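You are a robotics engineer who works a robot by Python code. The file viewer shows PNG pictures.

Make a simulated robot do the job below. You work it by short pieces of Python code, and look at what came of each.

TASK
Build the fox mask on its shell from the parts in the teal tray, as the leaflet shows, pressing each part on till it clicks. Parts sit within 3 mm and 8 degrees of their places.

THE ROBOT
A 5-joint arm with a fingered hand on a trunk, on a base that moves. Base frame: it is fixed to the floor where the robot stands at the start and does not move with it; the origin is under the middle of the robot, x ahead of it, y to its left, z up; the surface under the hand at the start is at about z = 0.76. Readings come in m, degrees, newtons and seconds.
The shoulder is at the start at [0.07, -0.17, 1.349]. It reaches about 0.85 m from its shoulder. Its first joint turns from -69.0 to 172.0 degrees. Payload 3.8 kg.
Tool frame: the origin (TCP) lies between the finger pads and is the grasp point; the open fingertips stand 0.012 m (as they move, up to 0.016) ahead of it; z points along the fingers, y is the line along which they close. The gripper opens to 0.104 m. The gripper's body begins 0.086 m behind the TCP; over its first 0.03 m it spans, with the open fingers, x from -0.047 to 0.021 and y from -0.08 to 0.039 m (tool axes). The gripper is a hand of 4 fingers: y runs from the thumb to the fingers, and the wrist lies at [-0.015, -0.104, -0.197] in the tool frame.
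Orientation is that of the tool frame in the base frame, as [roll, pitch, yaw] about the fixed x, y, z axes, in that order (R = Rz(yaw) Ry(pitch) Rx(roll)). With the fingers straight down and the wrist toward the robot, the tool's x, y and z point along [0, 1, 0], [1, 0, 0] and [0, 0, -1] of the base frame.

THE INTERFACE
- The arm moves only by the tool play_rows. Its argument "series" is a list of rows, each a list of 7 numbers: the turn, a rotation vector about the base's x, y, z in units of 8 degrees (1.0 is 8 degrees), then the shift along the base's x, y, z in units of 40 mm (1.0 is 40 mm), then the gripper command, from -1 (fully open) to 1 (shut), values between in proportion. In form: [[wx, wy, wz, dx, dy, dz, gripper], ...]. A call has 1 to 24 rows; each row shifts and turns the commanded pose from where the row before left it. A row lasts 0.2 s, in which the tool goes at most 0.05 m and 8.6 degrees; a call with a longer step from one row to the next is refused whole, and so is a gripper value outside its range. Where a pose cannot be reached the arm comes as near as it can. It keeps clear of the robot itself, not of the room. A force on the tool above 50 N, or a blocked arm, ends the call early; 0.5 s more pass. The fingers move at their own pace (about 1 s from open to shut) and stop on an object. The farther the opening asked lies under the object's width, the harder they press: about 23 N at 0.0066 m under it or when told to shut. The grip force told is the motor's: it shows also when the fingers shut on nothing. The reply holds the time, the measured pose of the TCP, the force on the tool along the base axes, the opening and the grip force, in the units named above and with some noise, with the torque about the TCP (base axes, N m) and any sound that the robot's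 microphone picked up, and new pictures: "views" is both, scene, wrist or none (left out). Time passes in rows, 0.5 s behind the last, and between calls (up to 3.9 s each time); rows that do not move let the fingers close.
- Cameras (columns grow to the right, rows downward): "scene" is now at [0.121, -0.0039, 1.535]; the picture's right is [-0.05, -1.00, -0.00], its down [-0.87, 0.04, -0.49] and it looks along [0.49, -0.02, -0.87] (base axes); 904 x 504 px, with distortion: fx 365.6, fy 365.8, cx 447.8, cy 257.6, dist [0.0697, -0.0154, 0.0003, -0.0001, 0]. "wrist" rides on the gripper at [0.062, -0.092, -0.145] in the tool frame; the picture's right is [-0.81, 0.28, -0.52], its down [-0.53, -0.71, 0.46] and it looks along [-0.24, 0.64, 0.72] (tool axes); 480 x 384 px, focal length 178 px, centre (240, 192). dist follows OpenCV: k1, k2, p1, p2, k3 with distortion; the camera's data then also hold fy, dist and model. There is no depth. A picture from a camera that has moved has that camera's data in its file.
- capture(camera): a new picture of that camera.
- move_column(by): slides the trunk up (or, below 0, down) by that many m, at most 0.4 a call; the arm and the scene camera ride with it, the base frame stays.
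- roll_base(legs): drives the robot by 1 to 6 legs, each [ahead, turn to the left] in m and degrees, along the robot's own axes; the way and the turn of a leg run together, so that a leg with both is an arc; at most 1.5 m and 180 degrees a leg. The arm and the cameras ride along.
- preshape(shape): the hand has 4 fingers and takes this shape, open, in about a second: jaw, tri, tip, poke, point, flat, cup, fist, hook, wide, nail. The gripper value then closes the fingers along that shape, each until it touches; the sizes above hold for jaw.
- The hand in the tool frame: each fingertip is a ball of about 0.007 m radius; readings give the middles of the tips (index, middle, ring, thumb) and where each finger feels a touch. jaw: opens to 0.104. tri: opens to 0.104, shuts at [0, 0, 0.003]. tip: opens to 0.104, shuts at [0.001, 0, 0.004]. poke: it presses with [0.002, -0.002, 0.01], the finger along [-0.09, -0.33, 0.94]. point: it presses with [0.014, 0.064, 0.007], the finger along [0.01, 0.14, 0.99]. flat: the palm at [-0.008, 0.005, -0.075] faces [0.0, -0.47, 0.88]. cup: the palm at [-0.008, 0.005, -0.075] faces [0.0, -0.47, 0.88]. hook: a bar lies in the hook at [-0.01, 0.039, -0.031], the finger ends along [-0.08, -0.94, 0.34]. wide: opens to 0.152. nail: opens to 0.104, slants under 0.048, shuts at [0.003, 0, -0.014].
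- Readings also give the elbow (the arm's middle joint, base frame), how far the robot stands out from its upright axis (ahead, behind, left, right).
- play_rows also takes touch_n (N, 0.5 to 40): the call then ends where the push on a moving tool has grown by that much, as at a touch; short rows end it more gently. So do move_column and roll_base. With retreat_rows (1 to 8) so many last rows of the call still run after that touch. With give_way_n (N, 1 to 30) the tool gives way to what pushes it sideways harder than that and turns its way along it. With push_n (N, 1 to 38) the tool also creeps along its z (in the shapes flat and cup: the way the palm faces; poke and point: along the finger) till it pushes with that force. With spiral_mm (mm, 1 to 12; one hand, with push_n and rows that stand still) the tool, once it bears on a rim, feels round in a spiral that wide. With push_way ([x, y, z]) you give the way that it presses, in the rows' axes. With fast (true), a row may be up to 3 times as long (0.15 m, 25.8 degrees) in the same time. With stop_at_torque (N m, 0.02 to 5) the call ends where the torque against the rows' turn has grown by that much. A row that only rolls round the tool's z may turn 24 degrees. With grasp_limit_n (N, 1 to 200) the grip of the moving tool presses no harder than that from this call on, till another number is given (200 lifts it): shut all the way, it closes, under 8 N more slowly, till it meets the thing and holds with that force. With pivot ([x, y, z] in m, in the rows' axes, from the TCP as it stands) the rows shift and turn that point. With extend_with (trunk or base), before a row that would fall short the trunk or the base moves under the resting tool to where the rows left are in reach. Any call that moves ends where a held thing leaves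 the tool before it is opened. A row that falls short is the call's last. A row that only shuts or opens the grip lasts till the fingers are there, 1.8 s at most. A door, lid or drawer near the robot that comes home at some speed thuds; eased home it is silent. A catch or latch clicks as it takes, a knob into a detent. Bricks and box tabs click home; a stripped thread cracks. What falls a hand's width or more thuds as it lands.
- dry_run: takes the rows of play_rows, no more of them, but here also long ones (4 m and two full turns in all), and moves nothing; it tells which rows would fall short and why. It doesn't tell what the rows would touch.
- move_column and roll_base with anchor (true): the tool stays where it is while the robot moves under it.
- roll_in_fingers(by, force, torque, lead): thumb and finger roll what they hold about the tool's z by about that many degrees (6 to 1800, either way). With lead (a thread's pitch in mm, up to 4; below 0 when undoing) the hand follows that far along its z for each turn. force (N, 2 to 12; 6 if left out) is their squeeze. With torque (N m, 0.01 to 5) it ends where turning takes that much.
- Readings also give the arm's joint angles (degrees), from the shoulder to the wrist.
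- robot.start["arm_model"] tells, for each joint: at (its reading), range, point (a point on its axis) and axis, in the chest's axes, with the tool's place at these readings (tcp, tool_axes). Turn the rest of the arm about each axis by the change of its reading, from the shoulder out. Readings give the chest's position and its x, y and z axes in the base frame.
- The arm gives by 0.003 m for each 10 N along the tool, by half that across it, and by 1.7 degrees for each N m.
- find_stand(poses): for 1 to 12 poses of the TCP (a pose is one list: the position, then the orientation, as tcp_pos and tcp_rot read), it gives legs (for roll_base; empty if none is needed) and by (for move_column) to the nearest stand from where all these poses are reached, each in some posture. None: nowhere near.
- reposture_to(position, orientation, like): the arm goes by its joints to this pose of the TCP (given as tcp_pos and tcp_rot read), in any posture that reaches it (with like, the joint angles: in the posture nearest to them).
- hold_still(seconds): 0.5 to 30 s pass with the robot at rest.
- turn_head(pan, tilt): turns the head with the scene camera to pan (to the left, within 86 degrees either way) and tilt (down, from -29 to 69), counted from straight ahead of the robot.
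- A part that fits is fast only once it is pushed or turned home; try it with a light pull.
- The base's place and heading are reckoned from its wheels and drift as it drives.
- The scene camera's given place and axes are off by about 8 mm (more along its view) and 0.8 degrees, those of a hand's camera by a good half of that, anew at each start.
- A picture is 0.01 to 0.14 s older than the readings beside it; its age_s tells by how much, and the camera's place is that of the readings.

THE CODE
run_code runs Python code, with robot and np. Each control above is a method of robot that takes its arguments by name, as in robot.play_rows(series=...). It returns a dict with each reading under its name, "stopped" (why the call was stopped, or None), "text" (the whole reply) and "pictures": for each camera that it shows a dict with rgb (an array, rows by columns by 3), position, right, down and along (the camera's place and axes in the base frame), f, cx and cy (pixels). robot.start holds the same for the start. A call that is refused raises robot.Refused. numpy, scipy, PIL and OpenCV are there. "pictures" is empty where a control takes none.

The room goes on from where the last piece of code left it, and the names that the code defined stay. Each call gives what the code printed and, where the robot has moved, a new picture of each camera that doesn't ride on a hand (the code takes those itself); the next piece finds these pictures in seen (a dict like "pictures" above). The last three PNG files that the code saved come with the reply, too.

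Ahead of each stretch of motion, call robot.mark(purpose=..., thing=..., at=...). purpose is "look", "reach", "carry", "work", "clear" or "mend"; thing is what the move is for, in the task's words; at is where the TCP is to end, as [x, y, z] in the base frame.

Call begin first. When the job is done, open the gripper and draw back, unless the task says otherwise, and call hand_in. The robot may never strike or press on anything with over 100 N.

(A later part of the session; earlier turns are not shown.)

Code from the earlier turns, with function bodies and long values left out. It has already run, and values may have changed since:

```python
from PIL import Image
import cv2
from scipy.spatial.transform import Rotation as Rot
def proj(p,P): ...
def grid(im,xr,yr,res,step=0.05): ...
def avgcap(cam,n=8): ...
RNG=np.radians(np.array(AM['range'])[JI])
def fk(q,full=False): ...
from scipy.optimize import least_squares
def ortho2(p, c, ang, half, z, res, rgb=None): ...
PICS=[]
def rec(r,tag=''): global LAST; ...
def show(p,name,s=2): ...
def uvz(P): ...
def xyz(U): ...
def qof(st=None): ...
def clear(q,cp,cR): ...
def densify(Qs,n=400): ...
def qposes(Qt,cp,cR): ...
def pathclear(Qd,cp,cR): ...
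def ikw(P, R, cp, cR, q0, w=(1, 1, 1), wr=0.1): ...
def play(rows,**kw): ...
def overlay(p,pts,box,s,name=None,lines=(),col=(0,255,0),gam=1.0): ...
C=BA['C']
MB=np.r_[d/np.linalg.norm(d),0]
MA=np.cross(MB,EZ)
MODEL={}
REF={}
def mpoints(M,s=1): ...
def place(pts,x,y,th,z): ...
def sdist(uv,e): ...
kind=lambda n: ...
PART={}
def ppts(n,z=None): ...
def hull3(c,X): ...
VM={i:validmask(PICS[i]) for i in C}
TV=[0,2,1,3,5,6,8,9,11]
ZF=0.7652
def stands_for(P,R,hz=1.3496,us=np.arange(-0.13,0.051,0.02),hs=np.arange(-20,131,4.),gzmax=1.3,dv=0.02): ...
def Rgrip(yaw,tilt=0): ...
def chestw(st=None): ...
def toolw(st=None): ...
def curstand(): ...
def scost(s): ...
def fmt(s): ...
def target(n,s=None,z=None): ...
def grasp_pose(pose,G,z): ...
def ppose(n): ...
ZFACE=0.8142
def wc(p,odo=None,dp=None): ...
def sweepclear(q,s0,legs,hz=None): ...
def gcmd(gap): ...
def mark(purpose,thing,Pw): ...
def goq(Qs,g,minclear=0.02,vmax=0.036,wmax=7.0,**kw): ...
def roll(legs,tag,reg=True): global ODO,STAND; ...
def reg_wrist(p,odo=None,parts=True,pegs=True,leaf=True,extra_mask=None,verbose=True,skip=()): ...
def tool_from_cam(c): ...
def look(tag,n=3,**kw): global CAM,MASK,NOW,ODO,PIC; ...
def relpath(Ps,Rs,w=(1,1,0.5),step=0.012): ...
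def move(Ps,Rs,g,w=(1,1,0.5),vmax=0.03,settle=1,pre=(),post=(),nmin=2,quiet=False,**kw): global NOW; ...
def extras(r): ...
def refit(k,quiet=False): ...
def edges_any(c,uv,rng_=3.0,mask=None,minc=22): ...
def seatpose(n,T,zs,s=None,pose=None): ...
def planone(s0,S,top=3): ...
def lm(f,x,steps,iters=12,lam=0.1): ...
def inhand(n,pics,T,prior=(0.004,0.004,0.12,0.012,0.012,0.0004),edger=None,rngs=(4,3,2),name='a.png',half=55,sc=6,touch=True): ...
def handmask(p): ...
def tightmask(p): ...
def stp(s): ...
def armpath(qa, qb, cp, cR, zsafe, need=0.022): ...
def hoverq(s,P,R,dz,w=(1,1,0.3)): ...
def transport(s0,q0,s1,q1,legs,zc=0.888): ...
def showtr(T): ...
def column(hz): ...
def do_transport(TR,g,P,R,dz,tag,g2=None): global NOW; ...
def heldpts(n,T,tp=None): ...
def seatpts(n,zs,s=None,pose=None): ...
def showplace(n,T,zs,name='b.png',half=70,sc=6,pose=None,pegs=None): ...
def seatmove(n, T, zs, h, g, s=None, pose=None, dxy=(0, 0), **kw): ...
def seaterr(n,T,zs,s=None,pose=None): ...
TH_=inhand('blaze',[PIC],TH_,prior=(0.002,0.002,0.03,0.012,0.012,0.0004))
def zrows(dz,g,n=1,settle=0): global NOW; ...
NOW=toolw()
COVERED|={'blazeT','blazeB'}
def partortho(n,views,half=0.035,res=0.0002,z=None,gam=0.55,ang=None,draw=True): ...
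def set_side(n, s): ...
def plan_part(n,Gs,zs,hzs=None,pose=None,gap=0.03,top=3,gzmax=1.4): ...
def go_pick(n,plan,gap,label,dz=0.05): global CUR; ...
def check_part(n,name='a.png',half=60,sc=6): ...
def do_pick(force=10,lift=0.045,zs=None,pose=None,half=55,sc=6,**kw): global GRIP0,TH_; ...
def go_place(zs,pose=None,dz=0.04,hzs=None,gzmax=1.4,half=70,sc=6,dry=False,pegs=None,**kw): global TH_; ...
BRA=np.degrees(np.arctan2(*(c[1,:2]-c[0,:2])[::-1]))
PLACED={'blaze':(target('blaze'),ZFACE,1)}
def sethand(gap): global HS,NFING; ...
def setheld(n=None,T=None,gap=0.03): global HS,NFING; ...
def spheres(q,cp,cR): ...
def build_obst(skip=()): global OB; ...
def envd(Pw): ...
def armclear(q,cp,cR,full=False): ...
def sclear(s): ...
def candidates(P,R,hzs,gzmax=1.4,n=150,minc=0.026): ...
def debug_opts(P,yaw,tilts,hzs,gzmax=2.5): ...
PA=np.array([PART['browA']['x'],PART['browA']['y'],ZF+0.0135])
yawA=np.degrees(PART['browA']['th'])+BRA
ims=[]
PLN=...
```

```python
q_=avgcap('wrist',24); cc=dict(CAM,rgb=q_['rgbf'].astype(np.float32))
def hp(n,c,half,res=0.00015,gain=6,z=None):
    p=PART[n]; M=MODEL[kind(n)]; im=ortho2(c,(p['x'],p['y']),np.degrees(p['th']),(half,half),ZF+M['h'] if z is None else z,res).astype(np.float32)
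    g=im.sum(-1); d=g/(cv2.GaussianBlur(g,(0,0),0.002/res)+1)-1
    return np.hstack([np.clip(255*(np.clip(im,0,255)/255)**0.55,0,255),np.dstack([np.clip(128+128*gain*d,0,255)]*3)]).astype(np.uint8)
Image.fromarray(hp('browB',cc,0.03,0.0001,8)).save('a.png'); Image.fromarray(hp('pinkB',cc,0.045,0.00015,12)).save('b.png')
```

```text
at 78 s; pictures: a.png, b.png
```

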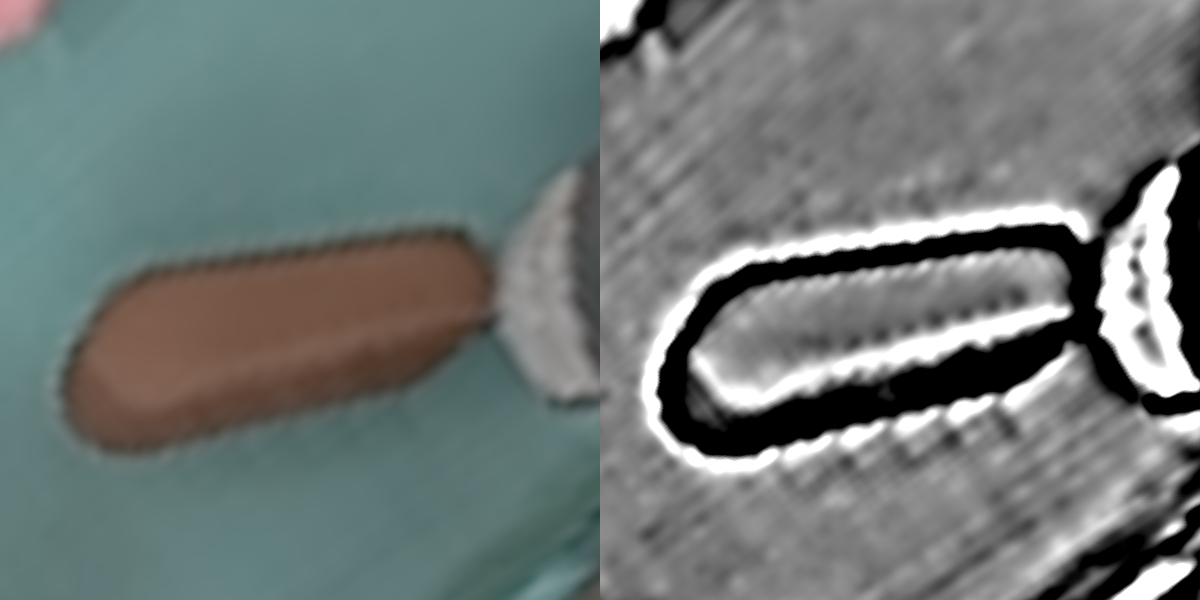

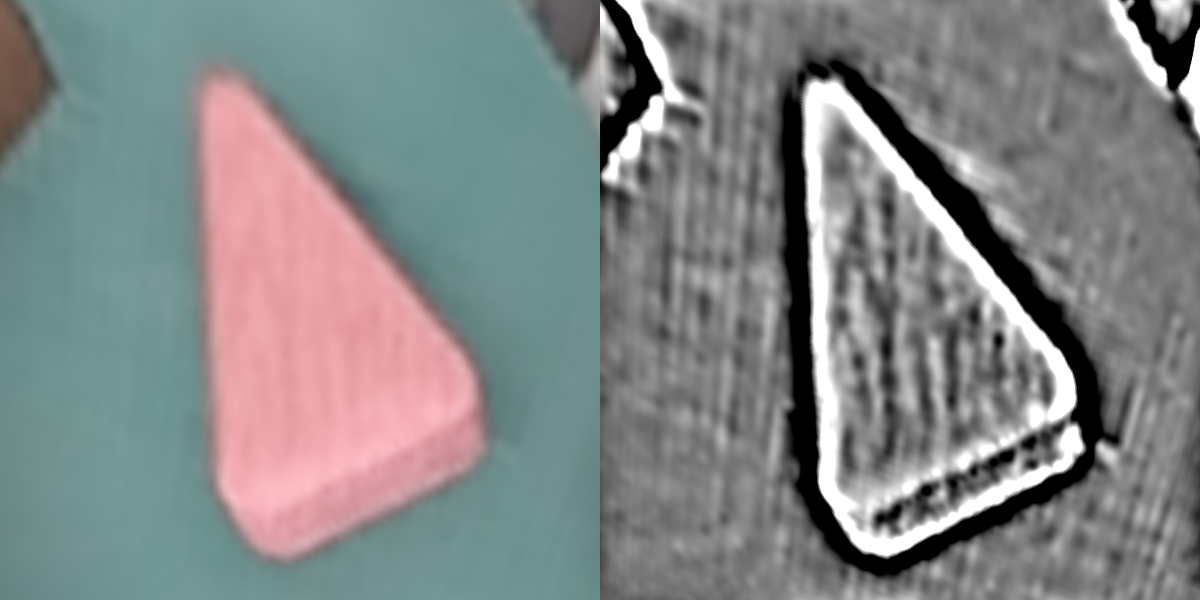

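```python
refit('brow'); do_pick(10)
```

```text
brow h 14.0 rt 2.8 rz 3.4 err 0.20 [[35.2, 29.8], [40.9, 58.1]] [7.7 6.2] [0.6  0.21]
move res [ 0.01 -0.01 -0.01] reading-plan mm [0.5 1.2 0.1] F [-0.1, 0.7, -0.2] gap 0.0266 0.0 |  {"joints allow a turn about the tool's z of": [0.0, 0.0]}
grip 0.0092 10.1 [-0.7, -0.5, 0.9] [[0.0017, 0.0074, 0.0046], None, None, [0.0012, -0.0059, 0.0041]] 
reg 30 x [ 0.29  0.23  0.01 -0.04  0.08  1.25] parts 11 leaf 1 pegs 0 res [0.29, 0.48]
tool above floor mm 14.7
move res [-2.88  2.8  -2.56] reading-plan mm [1.  0.2 0.6] F [-0.3, -0.1, 0.0] gap 0.0088 10.2 |  {'touch': [[0.0006, 0.007, 0.005], None, None, [0.0003, -0.0065, 0.0034]], "joints allow a turn about the tool's z of": [0.0, 0.0]}
reg 31 x [-0.29  0.7   0.02 -0.04  0.04  0.04] parts 12 leaf 2 pegs 0 res [0.22, 0.42]
inhand d [-0.71  0.4   1.13 -0.01 -0.01 -0.2 ] sd [0.21 0.28 0.87 0.67 0.67 0.35] n [64, 65] res [0.12, 0.08] touch [ 0.3 -0.9]
part in tool mm [ 2.9 -0.1 14.6]
at 84 s; pictures: scene, a.png
```

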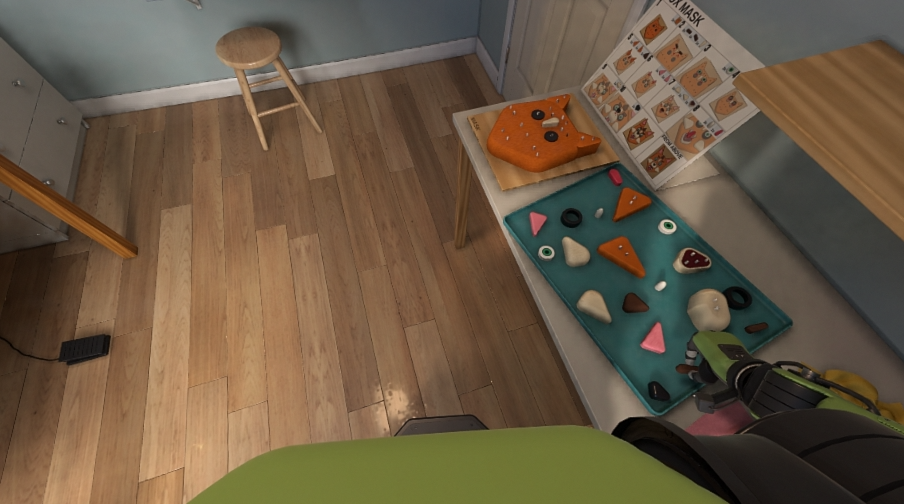

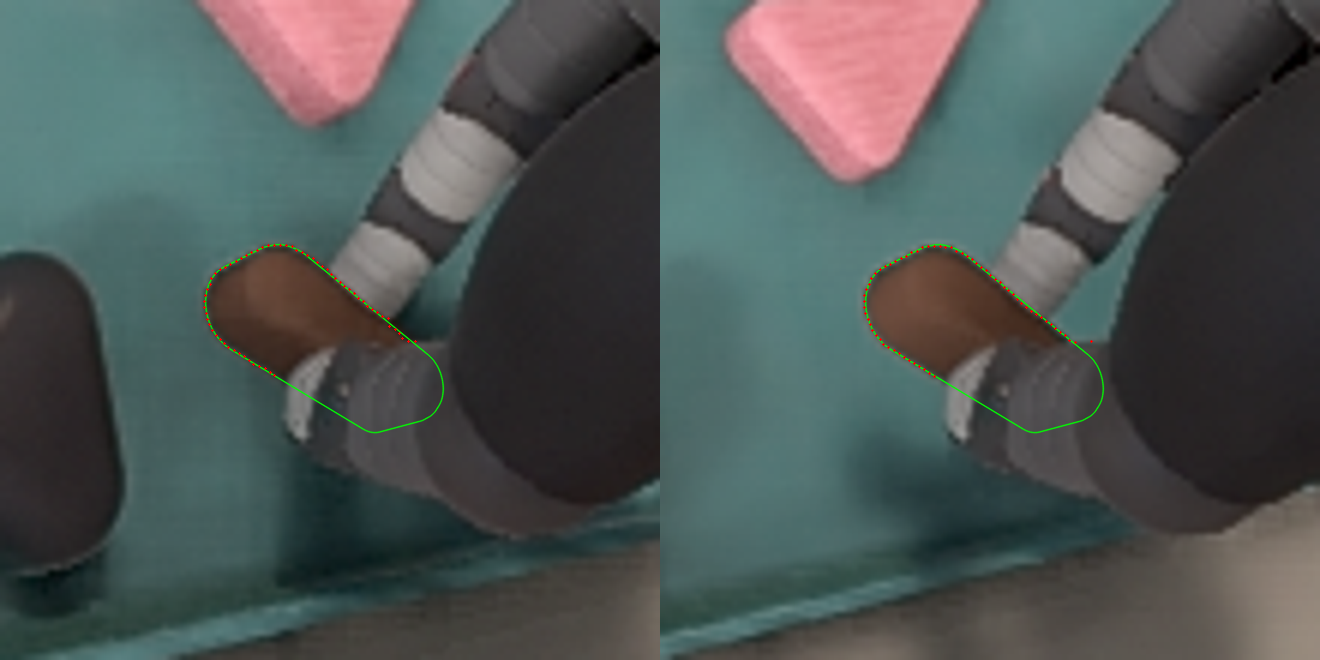

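```python
build_obst(); go_place(ZFACE,dz=0.035)
```

```text
carry q [ -2.  49.  77. -76.  74.] sweep 0.038 knots 6 1 len [65. 17.] legs [[0.3, 20.73]] | u 0.010 v 0.070 h 79 hz 1.35 gz 1.06 gxy 1.48 q [ 15.  40.  56. -73.  72.]
err mm [-0.7 -0.4 -1.2] deg [-0.14  0.25  0.02] dq [-0.2 -0.   0.1 -0.1 -0.1] rows 14 
scene reg n 22 e 0.08 shift mm -3.2 -0.1 deg -0.44 | stand u 0.008 v 0.064 h 78.3
residual at the target [0.68 0.75 0.91]
err mm [-0.2 -0.8 -0.4] deg [ 0.09 -0.1  -0.1 ] dq [-0.2  0.   0.2 -0.1  0.2] rows 4 
reg 33 x [-0.73  0.73  0.05  0.02  0.1   0.42] parts 0 leaf 64 pegs 10 res [0.06, 0.34]
inhand d [-0.19 -0.4  -1.    0.1   0.03 -0.2 ] sd [0.2  0.28 0.88 0.67 0.66 0.35] n [62] res [0.12] touch [-0.2 -0.7]
seat error mm (up,left,z) [ 0.84 -0.95 35.62] deg (about up,left,z) [-0.3 -0.8 -3. ]
at 91 s; pictures: scene, a.png, b.png
```

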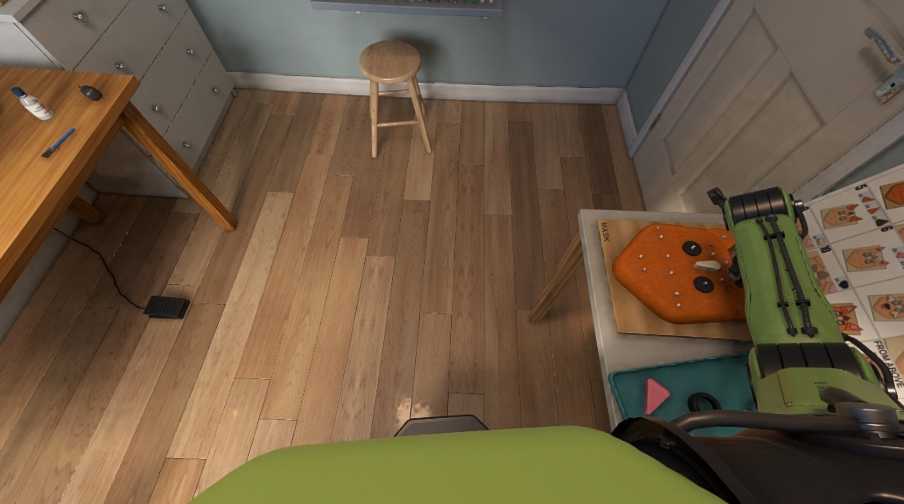

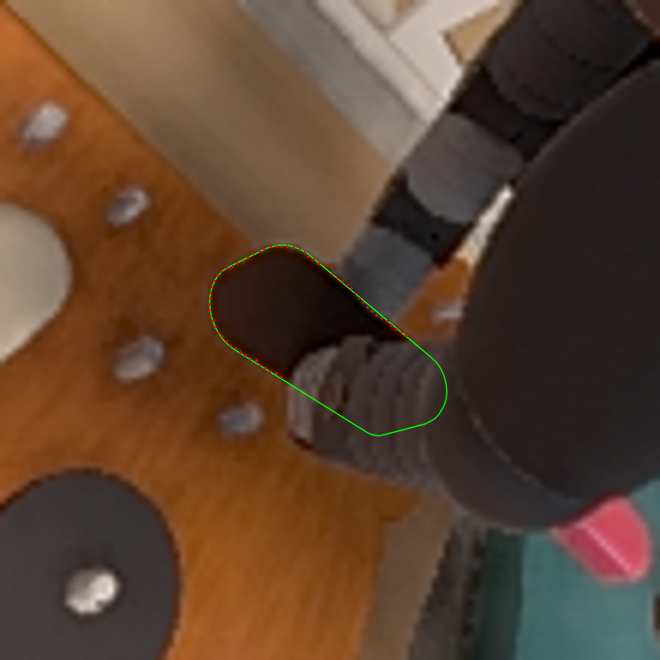

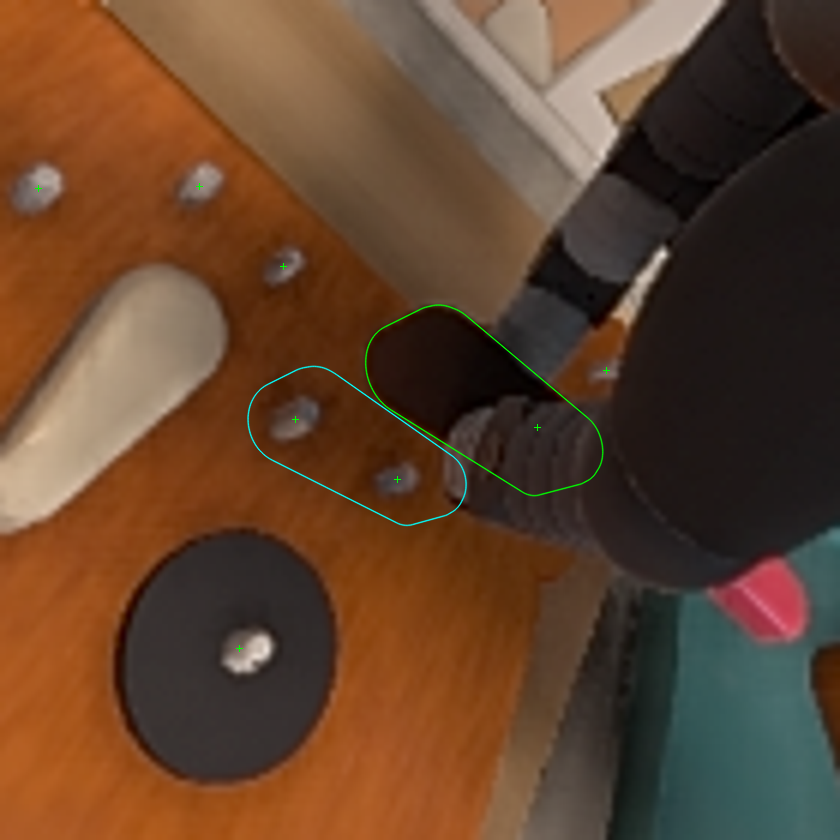

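```python
def seatway(n,T,zs,h,pose=None,dxy=(0,0)):
    x,y,th=pose or target(n); P,R=seatpose(n,T,zs,None,pose); P=P+[dxy[0],dxy[1],h]
    Qs,e,cp,cR=relpath([P],[R]); Ra=cR@fk(Qs[-1])[1]; return np.array([x+dxy[0],y+dxy[1],zs+h])-Ra@T[1],R
def heard(r): return str(r.get('heard',''))
def press(zs,pose=None,h1=0.013,deep=0.0035,touch=9,dxy=(0,0),grip=None,**kw):
    global TS
    n=CUR['n']; W=[seatway(n,TH_,zs,h,pose,dxy) for h in(h1,-deep)]; mark('work',CUR['label'],W[1][0]+[0,0,deep])
    r=move([w[0] for w in W],[w[1] for w in W],1.0,vmax=0.004,touch_n=touch,settle=1,**({'grasp_limit_n':grip} if grip else {})); snapped='snap' in heard(r) or 'click' in heard(r)
    look(n+'_seat',3,parts=False); TS=inhand(n,[PIC],TH_,prior=(0.002,0.002,0.05,0.03,0.03,0.0005),**kw); seaterr(n,TS,zs,pose=pose)
    return snapped
def pull(want=2.3):
    global NOW
    f=LAST.get('mean force',LAST['ft_force'])[2]; dz=(f+want)/1700
    r=play(zrows(dz,1.0,2,3)); NOW=(NOW[0]+[0,0,dz],NOW[1]); f=r.get('mean force',r['ft_force']); print('pull',round(dz*1e3,1),'mm F',f,heard(r),r['stopped'] or '')
    if f[2]>-1.2 and not heard(r):
        dz=0.0013; r=play(zrows(dz,1.0,1,3)); f=r.get('mean force',r['ft_force']); print('pull more F',f,heard(r))
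    return f[2]<-1.2
def release(zs,pegs,gap=None,up=0.06,pose=None,half=60,sc=6):
    global NOW
    n=CUR['n']; gap=gap or LAST['finger_gap']+0.011; NOW=(np.r_[NOW[0][:2],toolw()[0][2]],NOW[1]); mark('clear',CUR['label'],NOW[0]+[0,0,up])
    r=play([[0]*6+[gcmd(gap)]]); print('open',r['finger_gap'],r['ft_force'],r.get('touch'),heard(r))
    COVERED.update(pegs); PLACED[n]=(pose or target(n),zs,PART[n]['s']); build_obst(); sethand(gap)
    r=move([NOW[0]+[0,0,up]],[NOW[1]],gcmd(gap),vmax=0.02,settle=0,w=(1,1,0.3)); look(n+'_done',4,parts=False); check_seat(n,half=half,sc=sc)
def check_seat(n,name='a.png',half=60,sc=6):
    pose,zs,s=PLACED[n]; pts=mpoints(MODEL[kind(n)],s); x=np.array(pose)
    for rg in(2.5,2):
        E=edges_any(CAM,proj(CAM,place(pts,*x,zs)),rg,MASK)
        if len(E)<15: print('few edges'); break
        def f(x): r=sdist(proj(CAM,place(pts,*x,zs)),E)/0.35; return np.r_[np.sign(r)*np.sqrt(np.log1p(r*r)),(x-pose)/[0.003,0.003,0.1]]
        x,r,sd=lm(f,x,[1e-4,1e-4,0.003])
    d=np.r_[x[:2]-pose[:2],0]; print(n,'seated off by (up,left) mm',np.round([d@MA*1e3,d@MB*1e3],2),'deg %.1f'%np.degrees(x[2]-pose[2]),'edges',len(E))
    X=place(pts,*pose,zs); u=proj(CAM,X.mean(0)).astype(int); overlay(CAM,[],(u[0]-half,u[1]-half,u[0]+half,u[1]+half),sc,name,lines=[hull3(CAM,X)],gam=0.75)
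if press(ZFACE,name='b.png') and pull(): release(ZFACE,{'browRi','browRo'})
```

```text
move res [0.74 0.84 1.  ] reading-plan mm [-1.1  1.9  0.7] F [1.2, 1.8, 5.0] gap 0.008 10.3 |  {'touch': [[0.0015, 0.0062, 0.0041], None, None, [0.001, -0.0071, 0.0034]], "joints allow a turn about the tool's z of": [0.0, 0.0], 'heard': 'snap'}
reg 34 x [0.44 0.58 0.09 0.05 0.05 2.55] parts 0 leaf 60 pegs 8 res [0.06, 0.25]
inhand d [-0.1   0.52  1.03 -0.03 -0.27  0.31] sd [0.22 0.33 1.14 1.54 1.42 0.42] n [53] res [0.1] touch [-0.8  0.1]
seat error mm (up,left,z) [-0.16  0.77 -0.86] deg (about up,left,z) [0.4 0.8 1.9]
pull 4.3 mm F [-0.23, 1.07, 0.0]  
pull more F [-0.88, 2.21, -3.35] 
open 0.0181 [0.3, 0.0, 0.9] None 
move res [-1.77 -1.77 -6.39] reading-plan mm [1.1 0.3 1.3] F [0.6, -0.2, 0.3] gap 0.0186 0.0 |  {"joints allow a turn about the tool's z of": [0.0, 0.0]}
reg 35 x [-0.57 -1.36 -0.1   0.08  0.09  0.86] parts 0 leaf 68 pegs 10 res [0.05, 0.17]
browB seated off by (up,left) mm [-0.52  0.89] deg 0.4 edges 88
at 99 s; pictures: scene, b.png, a.png
```

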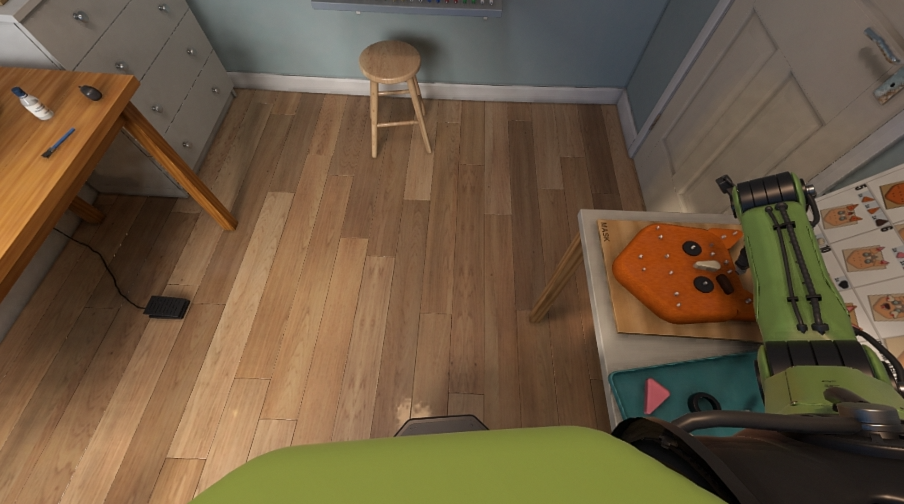

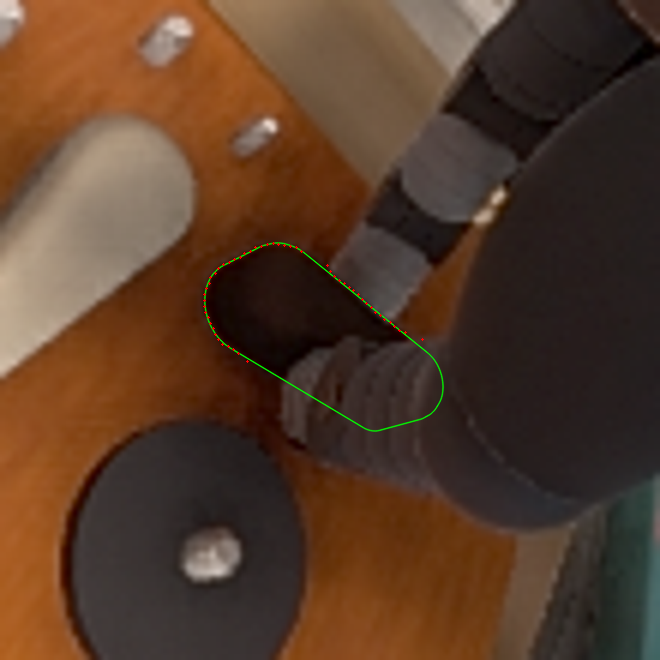

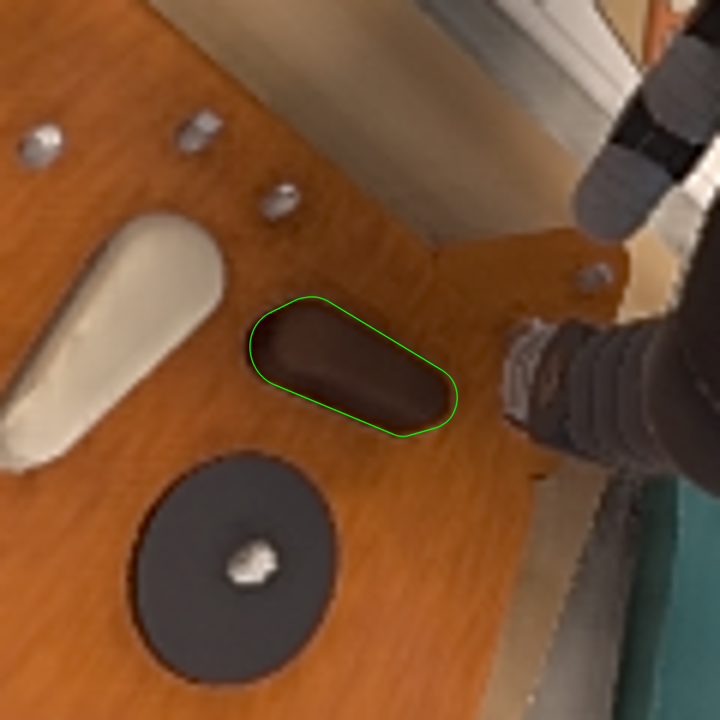

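```python
ZFACE=0.8138; REF['brow']=REF['brow']+[-0.0001,-0.0005]
PLN=plan_part('browA',[dict(a=0,b=0,phi=BRA-90,dz=0.0135,tilt=t,cost=abs(t)*0.004) for t in(10,14,18)],ZFACE,[1.2,1.23,1.26],top=4,gzmax=1.4,gap=0.027)
c,G,a,b,l1,l2=PLN[0]; P,R=grasp_pose(ppose('browA'),G,ZF); q1,e,d=hoverq(a,P,R,0.035); print(clear(q1,*stp(a)),e)
TR=transport(curstand(),qof(),a,q1,l1); showtr(TR)
```

```text
no pick {'a': 0, 'b': 0, 'phi': np.float64(-11.50566625775025), 'dz': 0.0135, 'tilt': 10, 'cost': 0.04}
no pick {'a': 0, 'b': 0, 'phi': np.float64(-11.50566625775025), 'dz': 0.0135, 'tilt': 18, 'cost': 0.07200000000000001}
1.33 {'a': 0, 'b': 0, 'phi': np.float64(-11.5057), 'dz': 0.0135, 'tilt': 14, 'cost': 0.056} 
   pick  u -0.010 v -0.018 h 37 hz 1.26 gz 0.94 gxy 2.03 q [ 21.  40.  54. -94. 130.] [[-0.09, -41.4]] 
   place u 0.010 v 0.072 h 79 hz 1.26 gz 0.78 gxy 1.72 q [ 22.  42.  62. -79.  98.] [[0.09, 42.0]]
{'table': 0.02222492978181901, 'shell': 0.395479736299078, 'parts': 0.02509812638349447, 'shelf': 0.026000811034890575, 'leaf': 0.2639658224148857, 'wall': 0.17093987067934027} [-1.547   0.3974 -2.6036]
no transport 11
Traceback (most recent call last):
  File "code71", line 5, in <module>
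    TR=transport(curstand(),qof(),a,q1,l1); showtr(TR)
                                            ~~~~~~^^^^
  File "code54", line 59, in showtr
    def showtr(T): print('carry q',np.degrees(T['qc']).round(),'sweep',T['sw'],'knots',len(T['A']),len(T['B']),'len',np.degrees(T['L']).round(),'legs',np.round(T['legs'],2).tolist(),'|',fmt(T['s1']))
                                              ~^^^^^^
TypeError: 'NoneType' object is not subscriptable
at 99 s; pictures: none, as the robot has not moved
```

```python
def ikpos(P,q0,cp,cR,Rref=None,wq=0.3,wr=(1,1,0.3)):
    Rl=fk(q0)[1] if Rref is None else cR.T@Rref
    return least_squares(lambda x:np.r_[30*(cR@fk(x)[0]+cp-P),(x-q0)*wq,Rot.from_matrix(fk(x)[1]@Rl.T).as_rotvec()*np.array(wr)],np.clip(q0,RNG[:,0]+.07,RNG[:,1]-.07),bounds=(RNG[:,0]+.06,RNG[:,1]-.06)).x
s0=curstand(); cp,cR=stp(a); sethand(0.027)
qm=ikpos(xyz([0.665,-0.085,0.822]),q1,cp,cR); qc=ikpos(xyz([0.57,-0.10,0.875]),qm,cp,cR)
for q in(qc,qm,q1): print(np.degrees(q).round(),{k:round(v,3) for k,v in clear(q,cp,cR).items()})
print('B',pathclear(densify([qc,qm,q1],30),cp,cR))
print('sweep',sweepclear(qc,s0,l1,a['hz']))
K,ex,L=armpath(qof(),qc,*stp(s0),0.888); print('A',len(K),ex,np.degrees(L),uvz(qposes([qc],*stp(s0))[0][0]))
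print(pathclear(densify([qof()]+K,30),*stp(s0)))
```

```text
[ -30.   57.  122. -112.  142.] {'table': 0.077, 'shell': 0.452, 'parts': 0.074, 'shelf': 0.161, 'leaf': 0.396, 'wall': 0.361}
[   6.   44.   79. -112.  135.] {'table': 0.027, 'shell': 0.4, 'parts': 0.007, 'shelf': 0.072, 'leaf': 0.293, 'wall': 0.234}
[  21.   42.   59. -102.  131.] {'table': 0.022, 'shell': 0.395, 'parts': 0.025, 'shelf': 0.026, 'leaf': 0.264, 'wall': 0.171}
B {'table': 0.022, 'shell': 0.394, 'parts': 0.005, 'shelf': 0.026, 'leaf': 0.264, 'wall': 0.171}
sweep {'table': 0.077, 'shell': 0.077, 'parts': 0.045, 'shelf': 0.149, 'leaf': 0.193, 'wall': 0.343}
A 1 0.02976425918066586 69.9838849718376 [0.4981 0.3864 0.9637]
{'table': 0.099, 'shell': 0.056, 'parts': 0.052, 'shelf': 0.167, 'leaf': 0.172, 'wall': 0.344}
at 99 s; pictures: none, as the robot has not moved
```

```python
best=None
for u_ in(0.66,0.685):
  for v_ in(-0.08,-0.10,-0.12):
    for z_ in(0.825,0.835,0.845):
        qm_=ikpos(xyz([u_,v_,z_]),q1,cp,cR); cl=pathclear(densify([qc,qm_,q1],20),cp,cR); m=min(cl.values())-0.03*abs(v_+0.06)
        if best is None or m>best[0]: best=(m,u_,v_,z_,qm_,cl)
print(best); qm=best[4]; Pm=xyz(best[1:4])
assert min(best[5].values())>0.016
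CUR=dict(n='browA',G=G,gap=0.027,label='left brow',place=b); g=gcmd(0.027); mark('reach','left brow',P)
r=goq(K,g,minclear=0.02); column(a['hz']); r,p=roll(l1,'browA_pick')
cp,cR=chestw(); s=dict(curstand(),q=a['q']); s['q'],e0,d=ikw(P,R,cp,cR,a['q'],w=(1,1,0.5)); print(e0); q1,e,d=hoverq(s,P,R,0.035); qm=ikpos(Pm,qm,cp,cR)
r=goq([qm,q1],g,minclear=0.014,vmax=0.025)
look('browA_hover',6); C[PIC['id']]=CAM; VM[PIC['id']]=MASK; TV.append(PIC['id']); check_part('browA'); show(PIC,'b.png')
```

```text
(0.0214, 0.685, -0.08, 0.825, array([ 0.266 ,  0.7469,  1.1774, -1.9471,  2.3551]), {'table': 0.022, 'shell': 0.395, 'parts': 0.022, 'shelf': 0.026, 'leaf': 0.264, 'wall': 0.171})
err mm [-1.9  0.2  0.3] deg [-0.18  0.21  0.05] dq [ 0.5 -0.1  0.  -0.4 -0.6] rows 9 
column -0.089 
scene reg n 112 e 0.06 shift mm 3.4 0.2 deg 0.37 | stand u -0.009 v -0.019 h 37.0
[-0.0195  0.0043 -0.011 ]
err mm [-1.3  1.3 -1.6] deg [-0.14  0.25 -0.04] dq [-0.3 -0.   0.2 -0.3  0.1] rows 10 
reg 37 x [ 0.61 -2.3  -0.31  0.12  0.26 -2.19] parts 3 leaf 0 pegs 0 res [0.73]
not visible need at least one array to concatenate
at 108 s; pictures: scene, a.png, b.png
```

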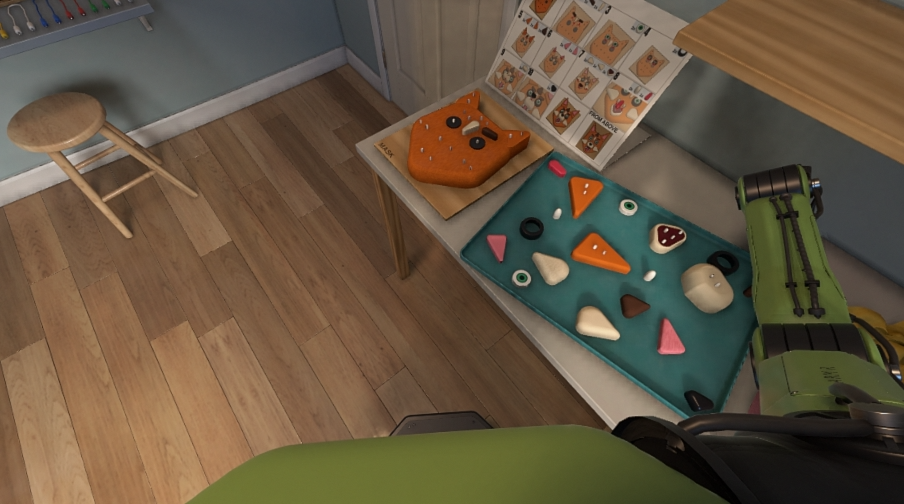

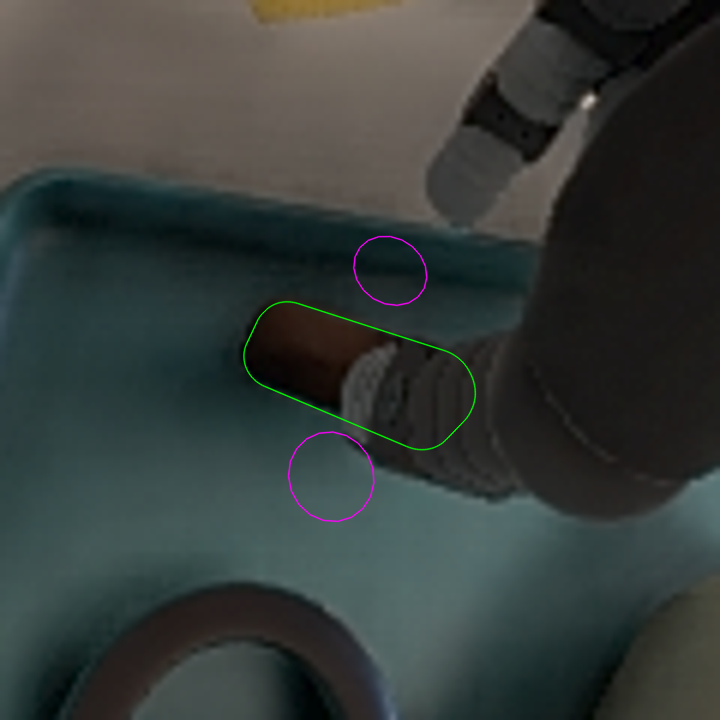

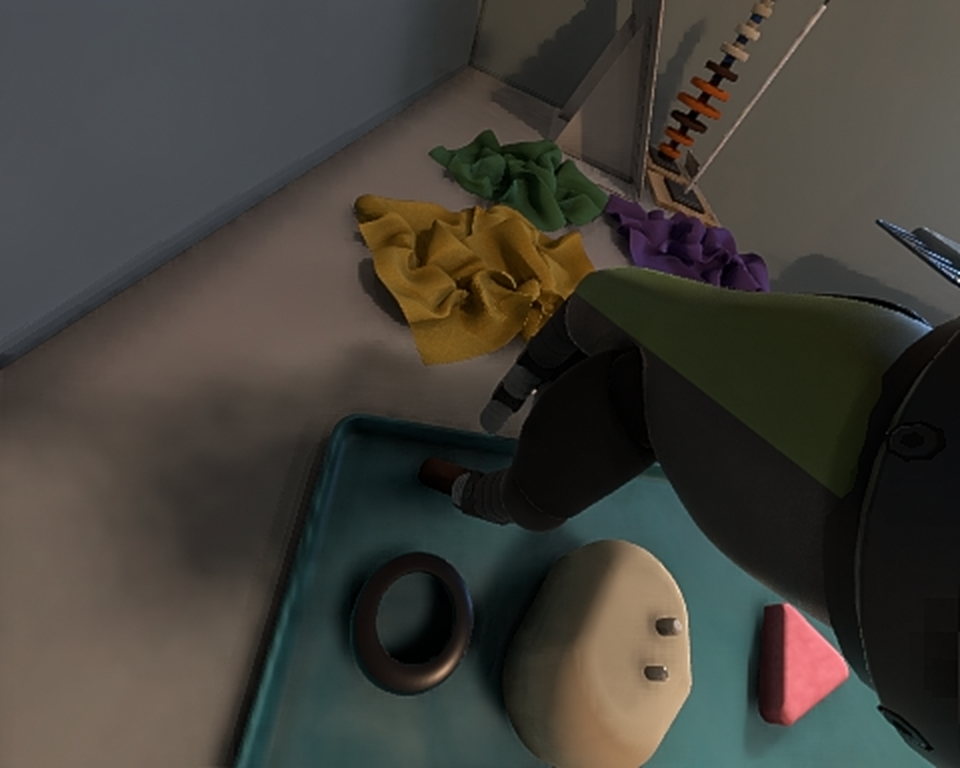

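```python
CAM,ODO,MASK=reg_wrist(PIC,skip=['muzzle']); NOW=tool_from_cam(CAM); C[PIC['id']]=CAM
def fit_any(n,c,m,pose,z,s=None,prior=(0.003,0.003,0.03),rngs=(3,2)):
    pts=mpoints(MODEL[kind(n)],s or PART[n]['s']); x=np.array(pose)
    for rg in rngs:
        E=edges_any(c,proj(c,place(pts,*x,z)),rg,m,minc=14)
        def f(x): r=sdist(proj(c,place(pts,*x,z)),E)/0.35; return np.r_[np.sign(r)*np.sqrt(np.log1p(r*r)),(x-pose)/prior]
        x,r,sd=lm(f,x,[1e-4,1e-4,0.003])
    print(n,'off mm,deg',((x-pose)*[1e3,1e3,57.3]).round(2),'sd',(sd*[1e3,1e3,57.3]).round(2),len(E)); return x
for n in('browA','ringA','pinkB'): fit_any(n,CAM,tightmask(PIC),ppose(n),ZF)
overlay(CAM,[],(160,200,440,384),4,'a.png',lines=[hull3(CAM,ppts(n)) for n in('browA','ringA','pinkB','muzzle')],gam=0.55);
```

```text
reg 37 x [ 0.84 -0.82  0.31  0.    0.14  0.92] parts 2 leaf 0 pegs 0 res [0.27]
browA off mm,deg [ 0.61 -0.87 -0.04] sd [0.13 0.18 0.88] 46
ringA off mm,deg [ 0.94 -0.26  0.1 ] sd [0.06 0.05 1.63] 179
pinkB off mm,deg [-0.68 -0.11 -0.03] sd [0.14 0.05 0.13] 116
at 108 s; pictures: a.png
```

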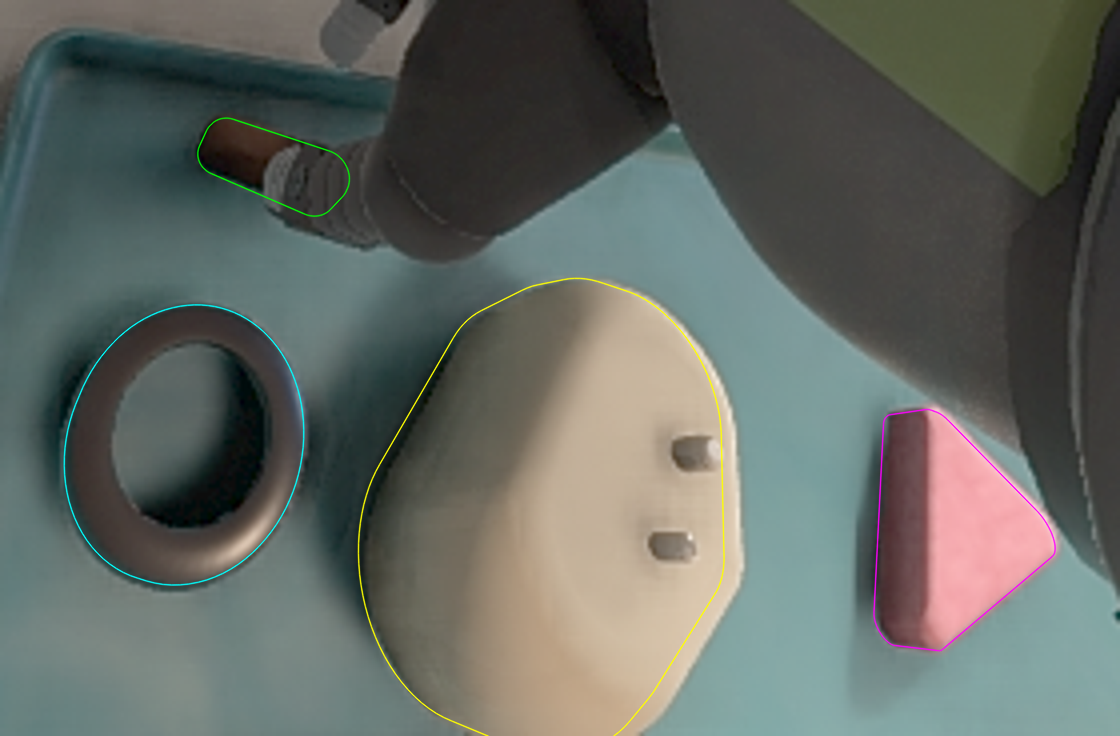

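```python
_reg0=reg_wrist
NOREG={'muzzle'}
def reg_wrist(p,skip=(),**kw): return _reg0(p,skip=list(skip)+list(NOREG),**kw)
x=fit_any('browA',CAM,tightmask(PIC),ppose('browA'),ZF); PART['browA'].update(x=x[0],y=x[1])
do_pick(10,lift=0.035); build_obst()
```

```text
browA off mm,deg [ 0.61 -0.87 -0.04] sd [0.13 0.18 0.88] 46
move res [-0.02  0.   -0.01] reading-plan mm [-0.   1.9 -0.7] F [-0.3, 2.9, 1.2] gap 0.0235 0.0 |  {'touch': [[0.0008, 0.0292, -0.0005], None, None, None], "joints allow a turn about the tool's z of": [0.0, 0.0]}
grip 0.0087 9.8 [0.6, 0.7, 0.5] [[-0.0006, 0.0049, 0.0042], None, None, [-0.0008, -0.0079, 0.0033]] 
reg 38 x [-0.81  0.69  0.03 -0.   -0.    0.06] parts 1 leaf 0 pegs 0 res [0.36]
tool above floor mm 11.9
move res [-1.58  0.37 -2.63] reading-plan mm [-0.9  0.7 -0. ] F [0.3, 1.2, 0.0] gap 0.0082 10.2 |  {'touch': [[-0.0002, 0.0063, 0.0044], None, None, [0.0009, -0.007, 0.003]], "joints allow a turn about the tool's z of": [0.0, 0.0]}
reg 39 x [-0.32 -0.86  0.01 -0.   -0.   -0.43] parts 1 leaf 0 pegs 0 res [0.28]
inhand d [-0.13 -2.04  2.27 -0.01  0.01 -0.09] sd [0.38 0.3  1.27 0.68 0.68 0.37] n [7, 36] res [0.5, 0.16] touch [-0.1 -0.7]
part in tool mm [-4.  -1.2 11.4]
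at 113 s; pictures: scene, a.png
```

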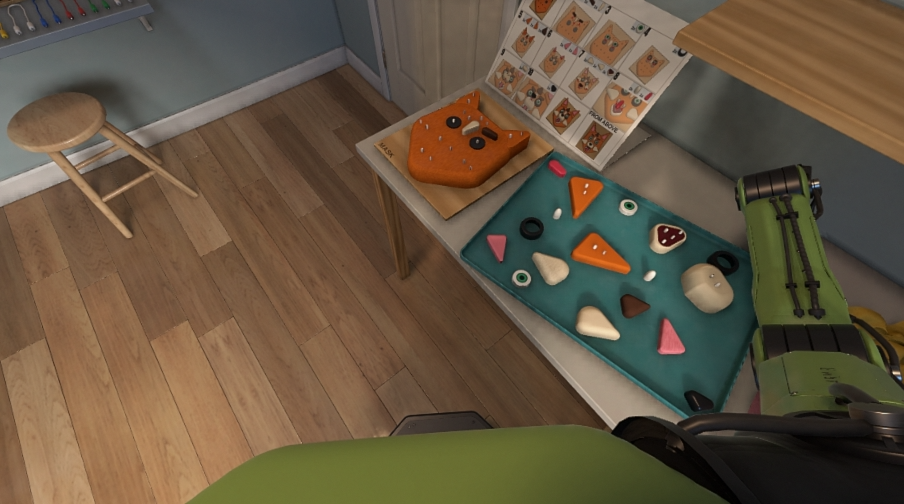

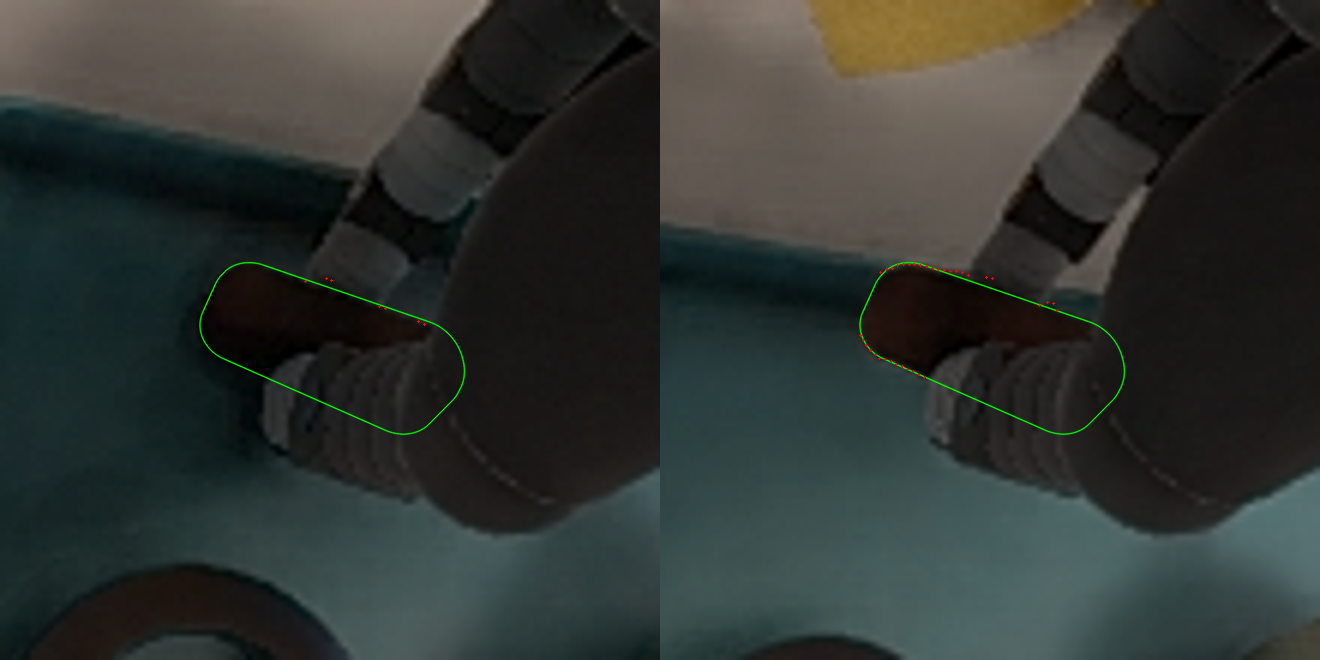

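```python
TH_=(TH_[0],TH_[1]-0.0005*TH_[0][:,2])
def go_place(zs,pose=None,dz=0.035,hzs=None,gzmax=1.4,half=70,sc=6,dry=False,pegs=None,preK=(),**kw):
    global TH_
    n=CUR['n']; build_obst(); setheld(n,TH_,LAST['finger_gap']); P,R=seatpose(n,TH_,zs,pose=pose); s0=curstand()
    SB=candidates(P,R,hzs or sorted({round(s0['hz'],3),round(CUR['place']['hz'],3)}),gzmax); TR=None
    for c_,SP,legs in planone(s0,SB,5):
        q1,e,d=hoverq(SP,P,R,dz); TR=transport(s0,preK[-1] if len(preK) else qof(),SP,q1,legs)
        if TR: break
    TR['A']=list(preK)+list(TR['A']); showtr(TR)
    if len(preK): assert TR['hzc']-s0['hz']<0.004; cl=pathclear(densify([qof()]+TR['A'],40),*chestw()); print(cl); assert min(cl.values())>0.012
    if dry: return TR
    mark('carry',CUR['label'],P); do_transport(TR,1.0,P,R,dz,n+'_place')
    look(n+'_over',5,parts=False); TH_=inhand(n,[PIC],TH_,prior=(0.002,0.002,0.04,0.012,0.012,0.0004),**kw); showplace(n,TH_,zs,pose=pose,half=half,sc=sc,pegs=pegs); seaterr(n,TH_,zs,pose=pose)
go_place(ZFACE,hzs=[curstand()['hz']],preK=[qm,qc])
```

```text
carry q [ -30.   57.  122. -112.  142.] sweep 0.039 knots 2 6 len [ 0. 58.] legs [[0.03, 18.01], [0.07, 23.59]] | u 0.010 v 0.076 h 79 hz 1.26 gz 0.79 gxy 1.73 q [ 22.  42.  62. -80. 100.]
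{'table': 0.019, 'shell': 0.396, 'parts': 0.021, 'shelf': 0.029, 'leaf': 0.266, 'wall': 0.174}
err mm [-2.3 -0.5  0.4] deg [-0.02  0.05 -0.37] dq [-0.1 -0.1  0.1 -0.3  0.3] rows 9 
scene reg n 38 e 0.07 shift mm -0.5 4.6 deg -1.07 | stand u 0.011 v 0.082 h 77.7
residual at the target [0.31 0.34 0.66]
err mm [ 0.4 -1.1  1.8] deg [-0.14 -0.    0.1 ] dq [-0.   0.1  0.2 -0.3 -0. ] rows 9 
reg 41 x [ 0.17 -0.55  0.17  0.06  0.16 -0.05] parts 0 leaf 81 pegs 6 res [0.05, 0.13]
inhand d [-0.45  0.45  0.13 -0.07  0.13  0.03] sd [0.14 0.24 0.64 0.66 0.65 0.37] n [61] res [0.11] touch [-1.  -1.1]
seat error mm (up,left,z) [ 1.1  -0.53 37.98] deg (about up,left,z) [-0.2 -0.2 -1.7]
at 120 s; pictures: scene, a.png, b.png
```

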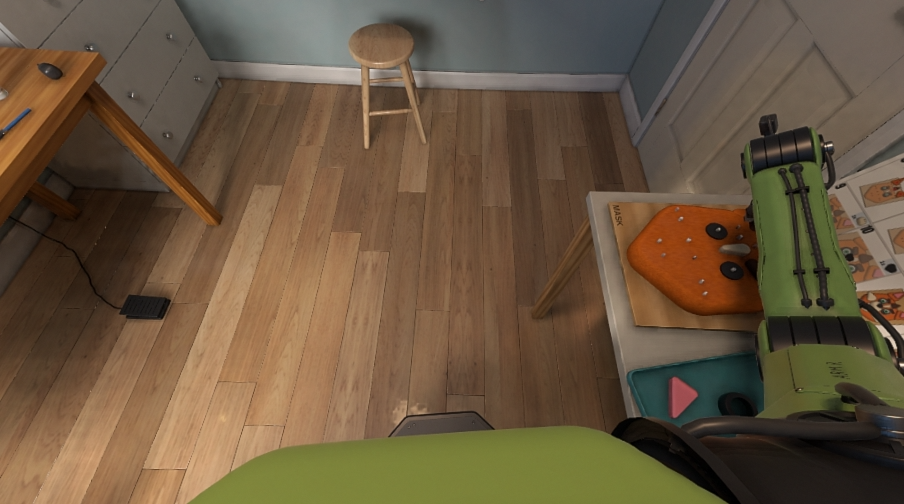

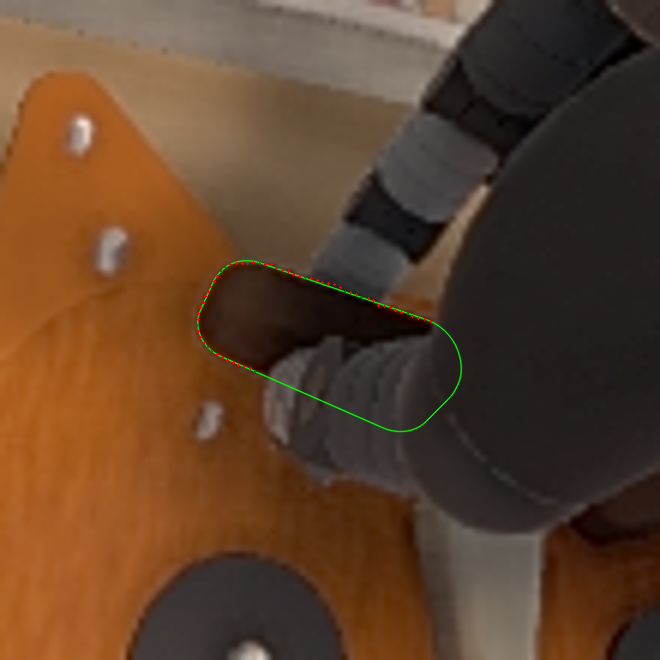

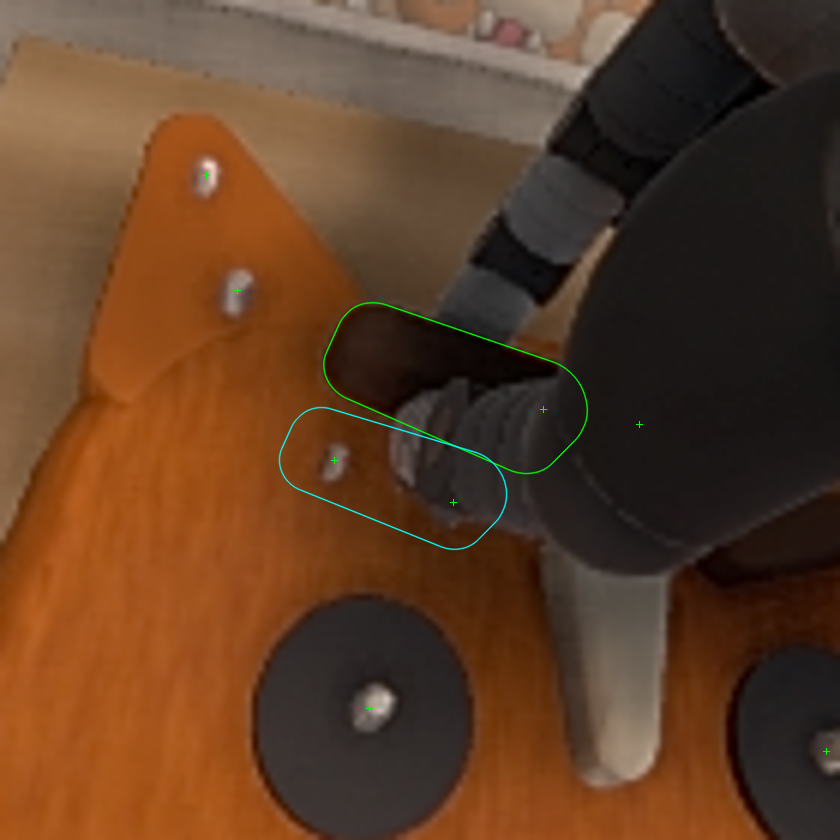

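```python
def pull(want=2.5):
    global NOW
    f=LAST.get('mean force',LAST['ft_force'])[2]; dz=(f+want)/1700+0.0008
    r=play(zrows(dz,1.0,2,3)); f=r.get('mean force',r['ft_force']); print('pull',round(dz*1e3,1),'mm F',f,heard(r),r['stopped'] or '')
    if f[2]>-1.2 and not heard(r):
        dz=0.0013; r=play(zrows(dz,1.0,1,3)); f=r.get('mean force',r['ft_force']); print('pull more F',f,heard(r))
    return f[2]<-1.2
if press(ZFACE,name='b.png') and pull(): release(ZFACE,{'browLi','browLo'})
```

```text
move res [0.57 0.65 1.23] reading-plan mm [ 0.4 -0.1  1.7] F [0.7, 0.2, 4.3] gap 0.0081 10.1 |  {'touch': [[0.0008, 0.0061, 0.0055], None, None, [-0.0013, -0.0085, 0.0035]], "joints allow a turn about the tool's z of": [0.0, 0.0], 'heard': 'snap'}
reg 42 x [-0.04  0.18 -0.08  0.04  0.06 -0.54] parts 0 leaf 72 pegs 2 res [0.04, 0.08]
inhand d [-0.17 -0.   -0.09  0.26 -0.19  0.14] sd [0.17 0.28 0.92 1.45 1.34 0.44] n [56] res [0.11] touch [0.  0.8]
seat error mm (up,left,z) [ 0.63  0.22 -1.01] deg (about up,left,z) [0.3 0.3 1.1]
pull 4.8 mm F [1.31, 3.11, -1.54]  
open 0.0182 [-0.4, 1.2, -0.1] None 
move res [-0.77 -0.74 -4.63] reading-plan mm [-0.7 -0.7  1.2] F [-0.5, 0.1, 0.3] gap 0.0182 0.1 |  {"joints allow a turn about the tool's z of": [0.0, 0.0]}
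reg 43 x [-0.67  0.06  0.02  0.01  0.    0.76] parts 0 leaf 81 pegs 7 res [0.04, 0.11]
browA seated off by (up,left) mm [-0.3   0.22] deg 1.0 edges 48
at 127 s; pictures: scene, b.png, a.png
```

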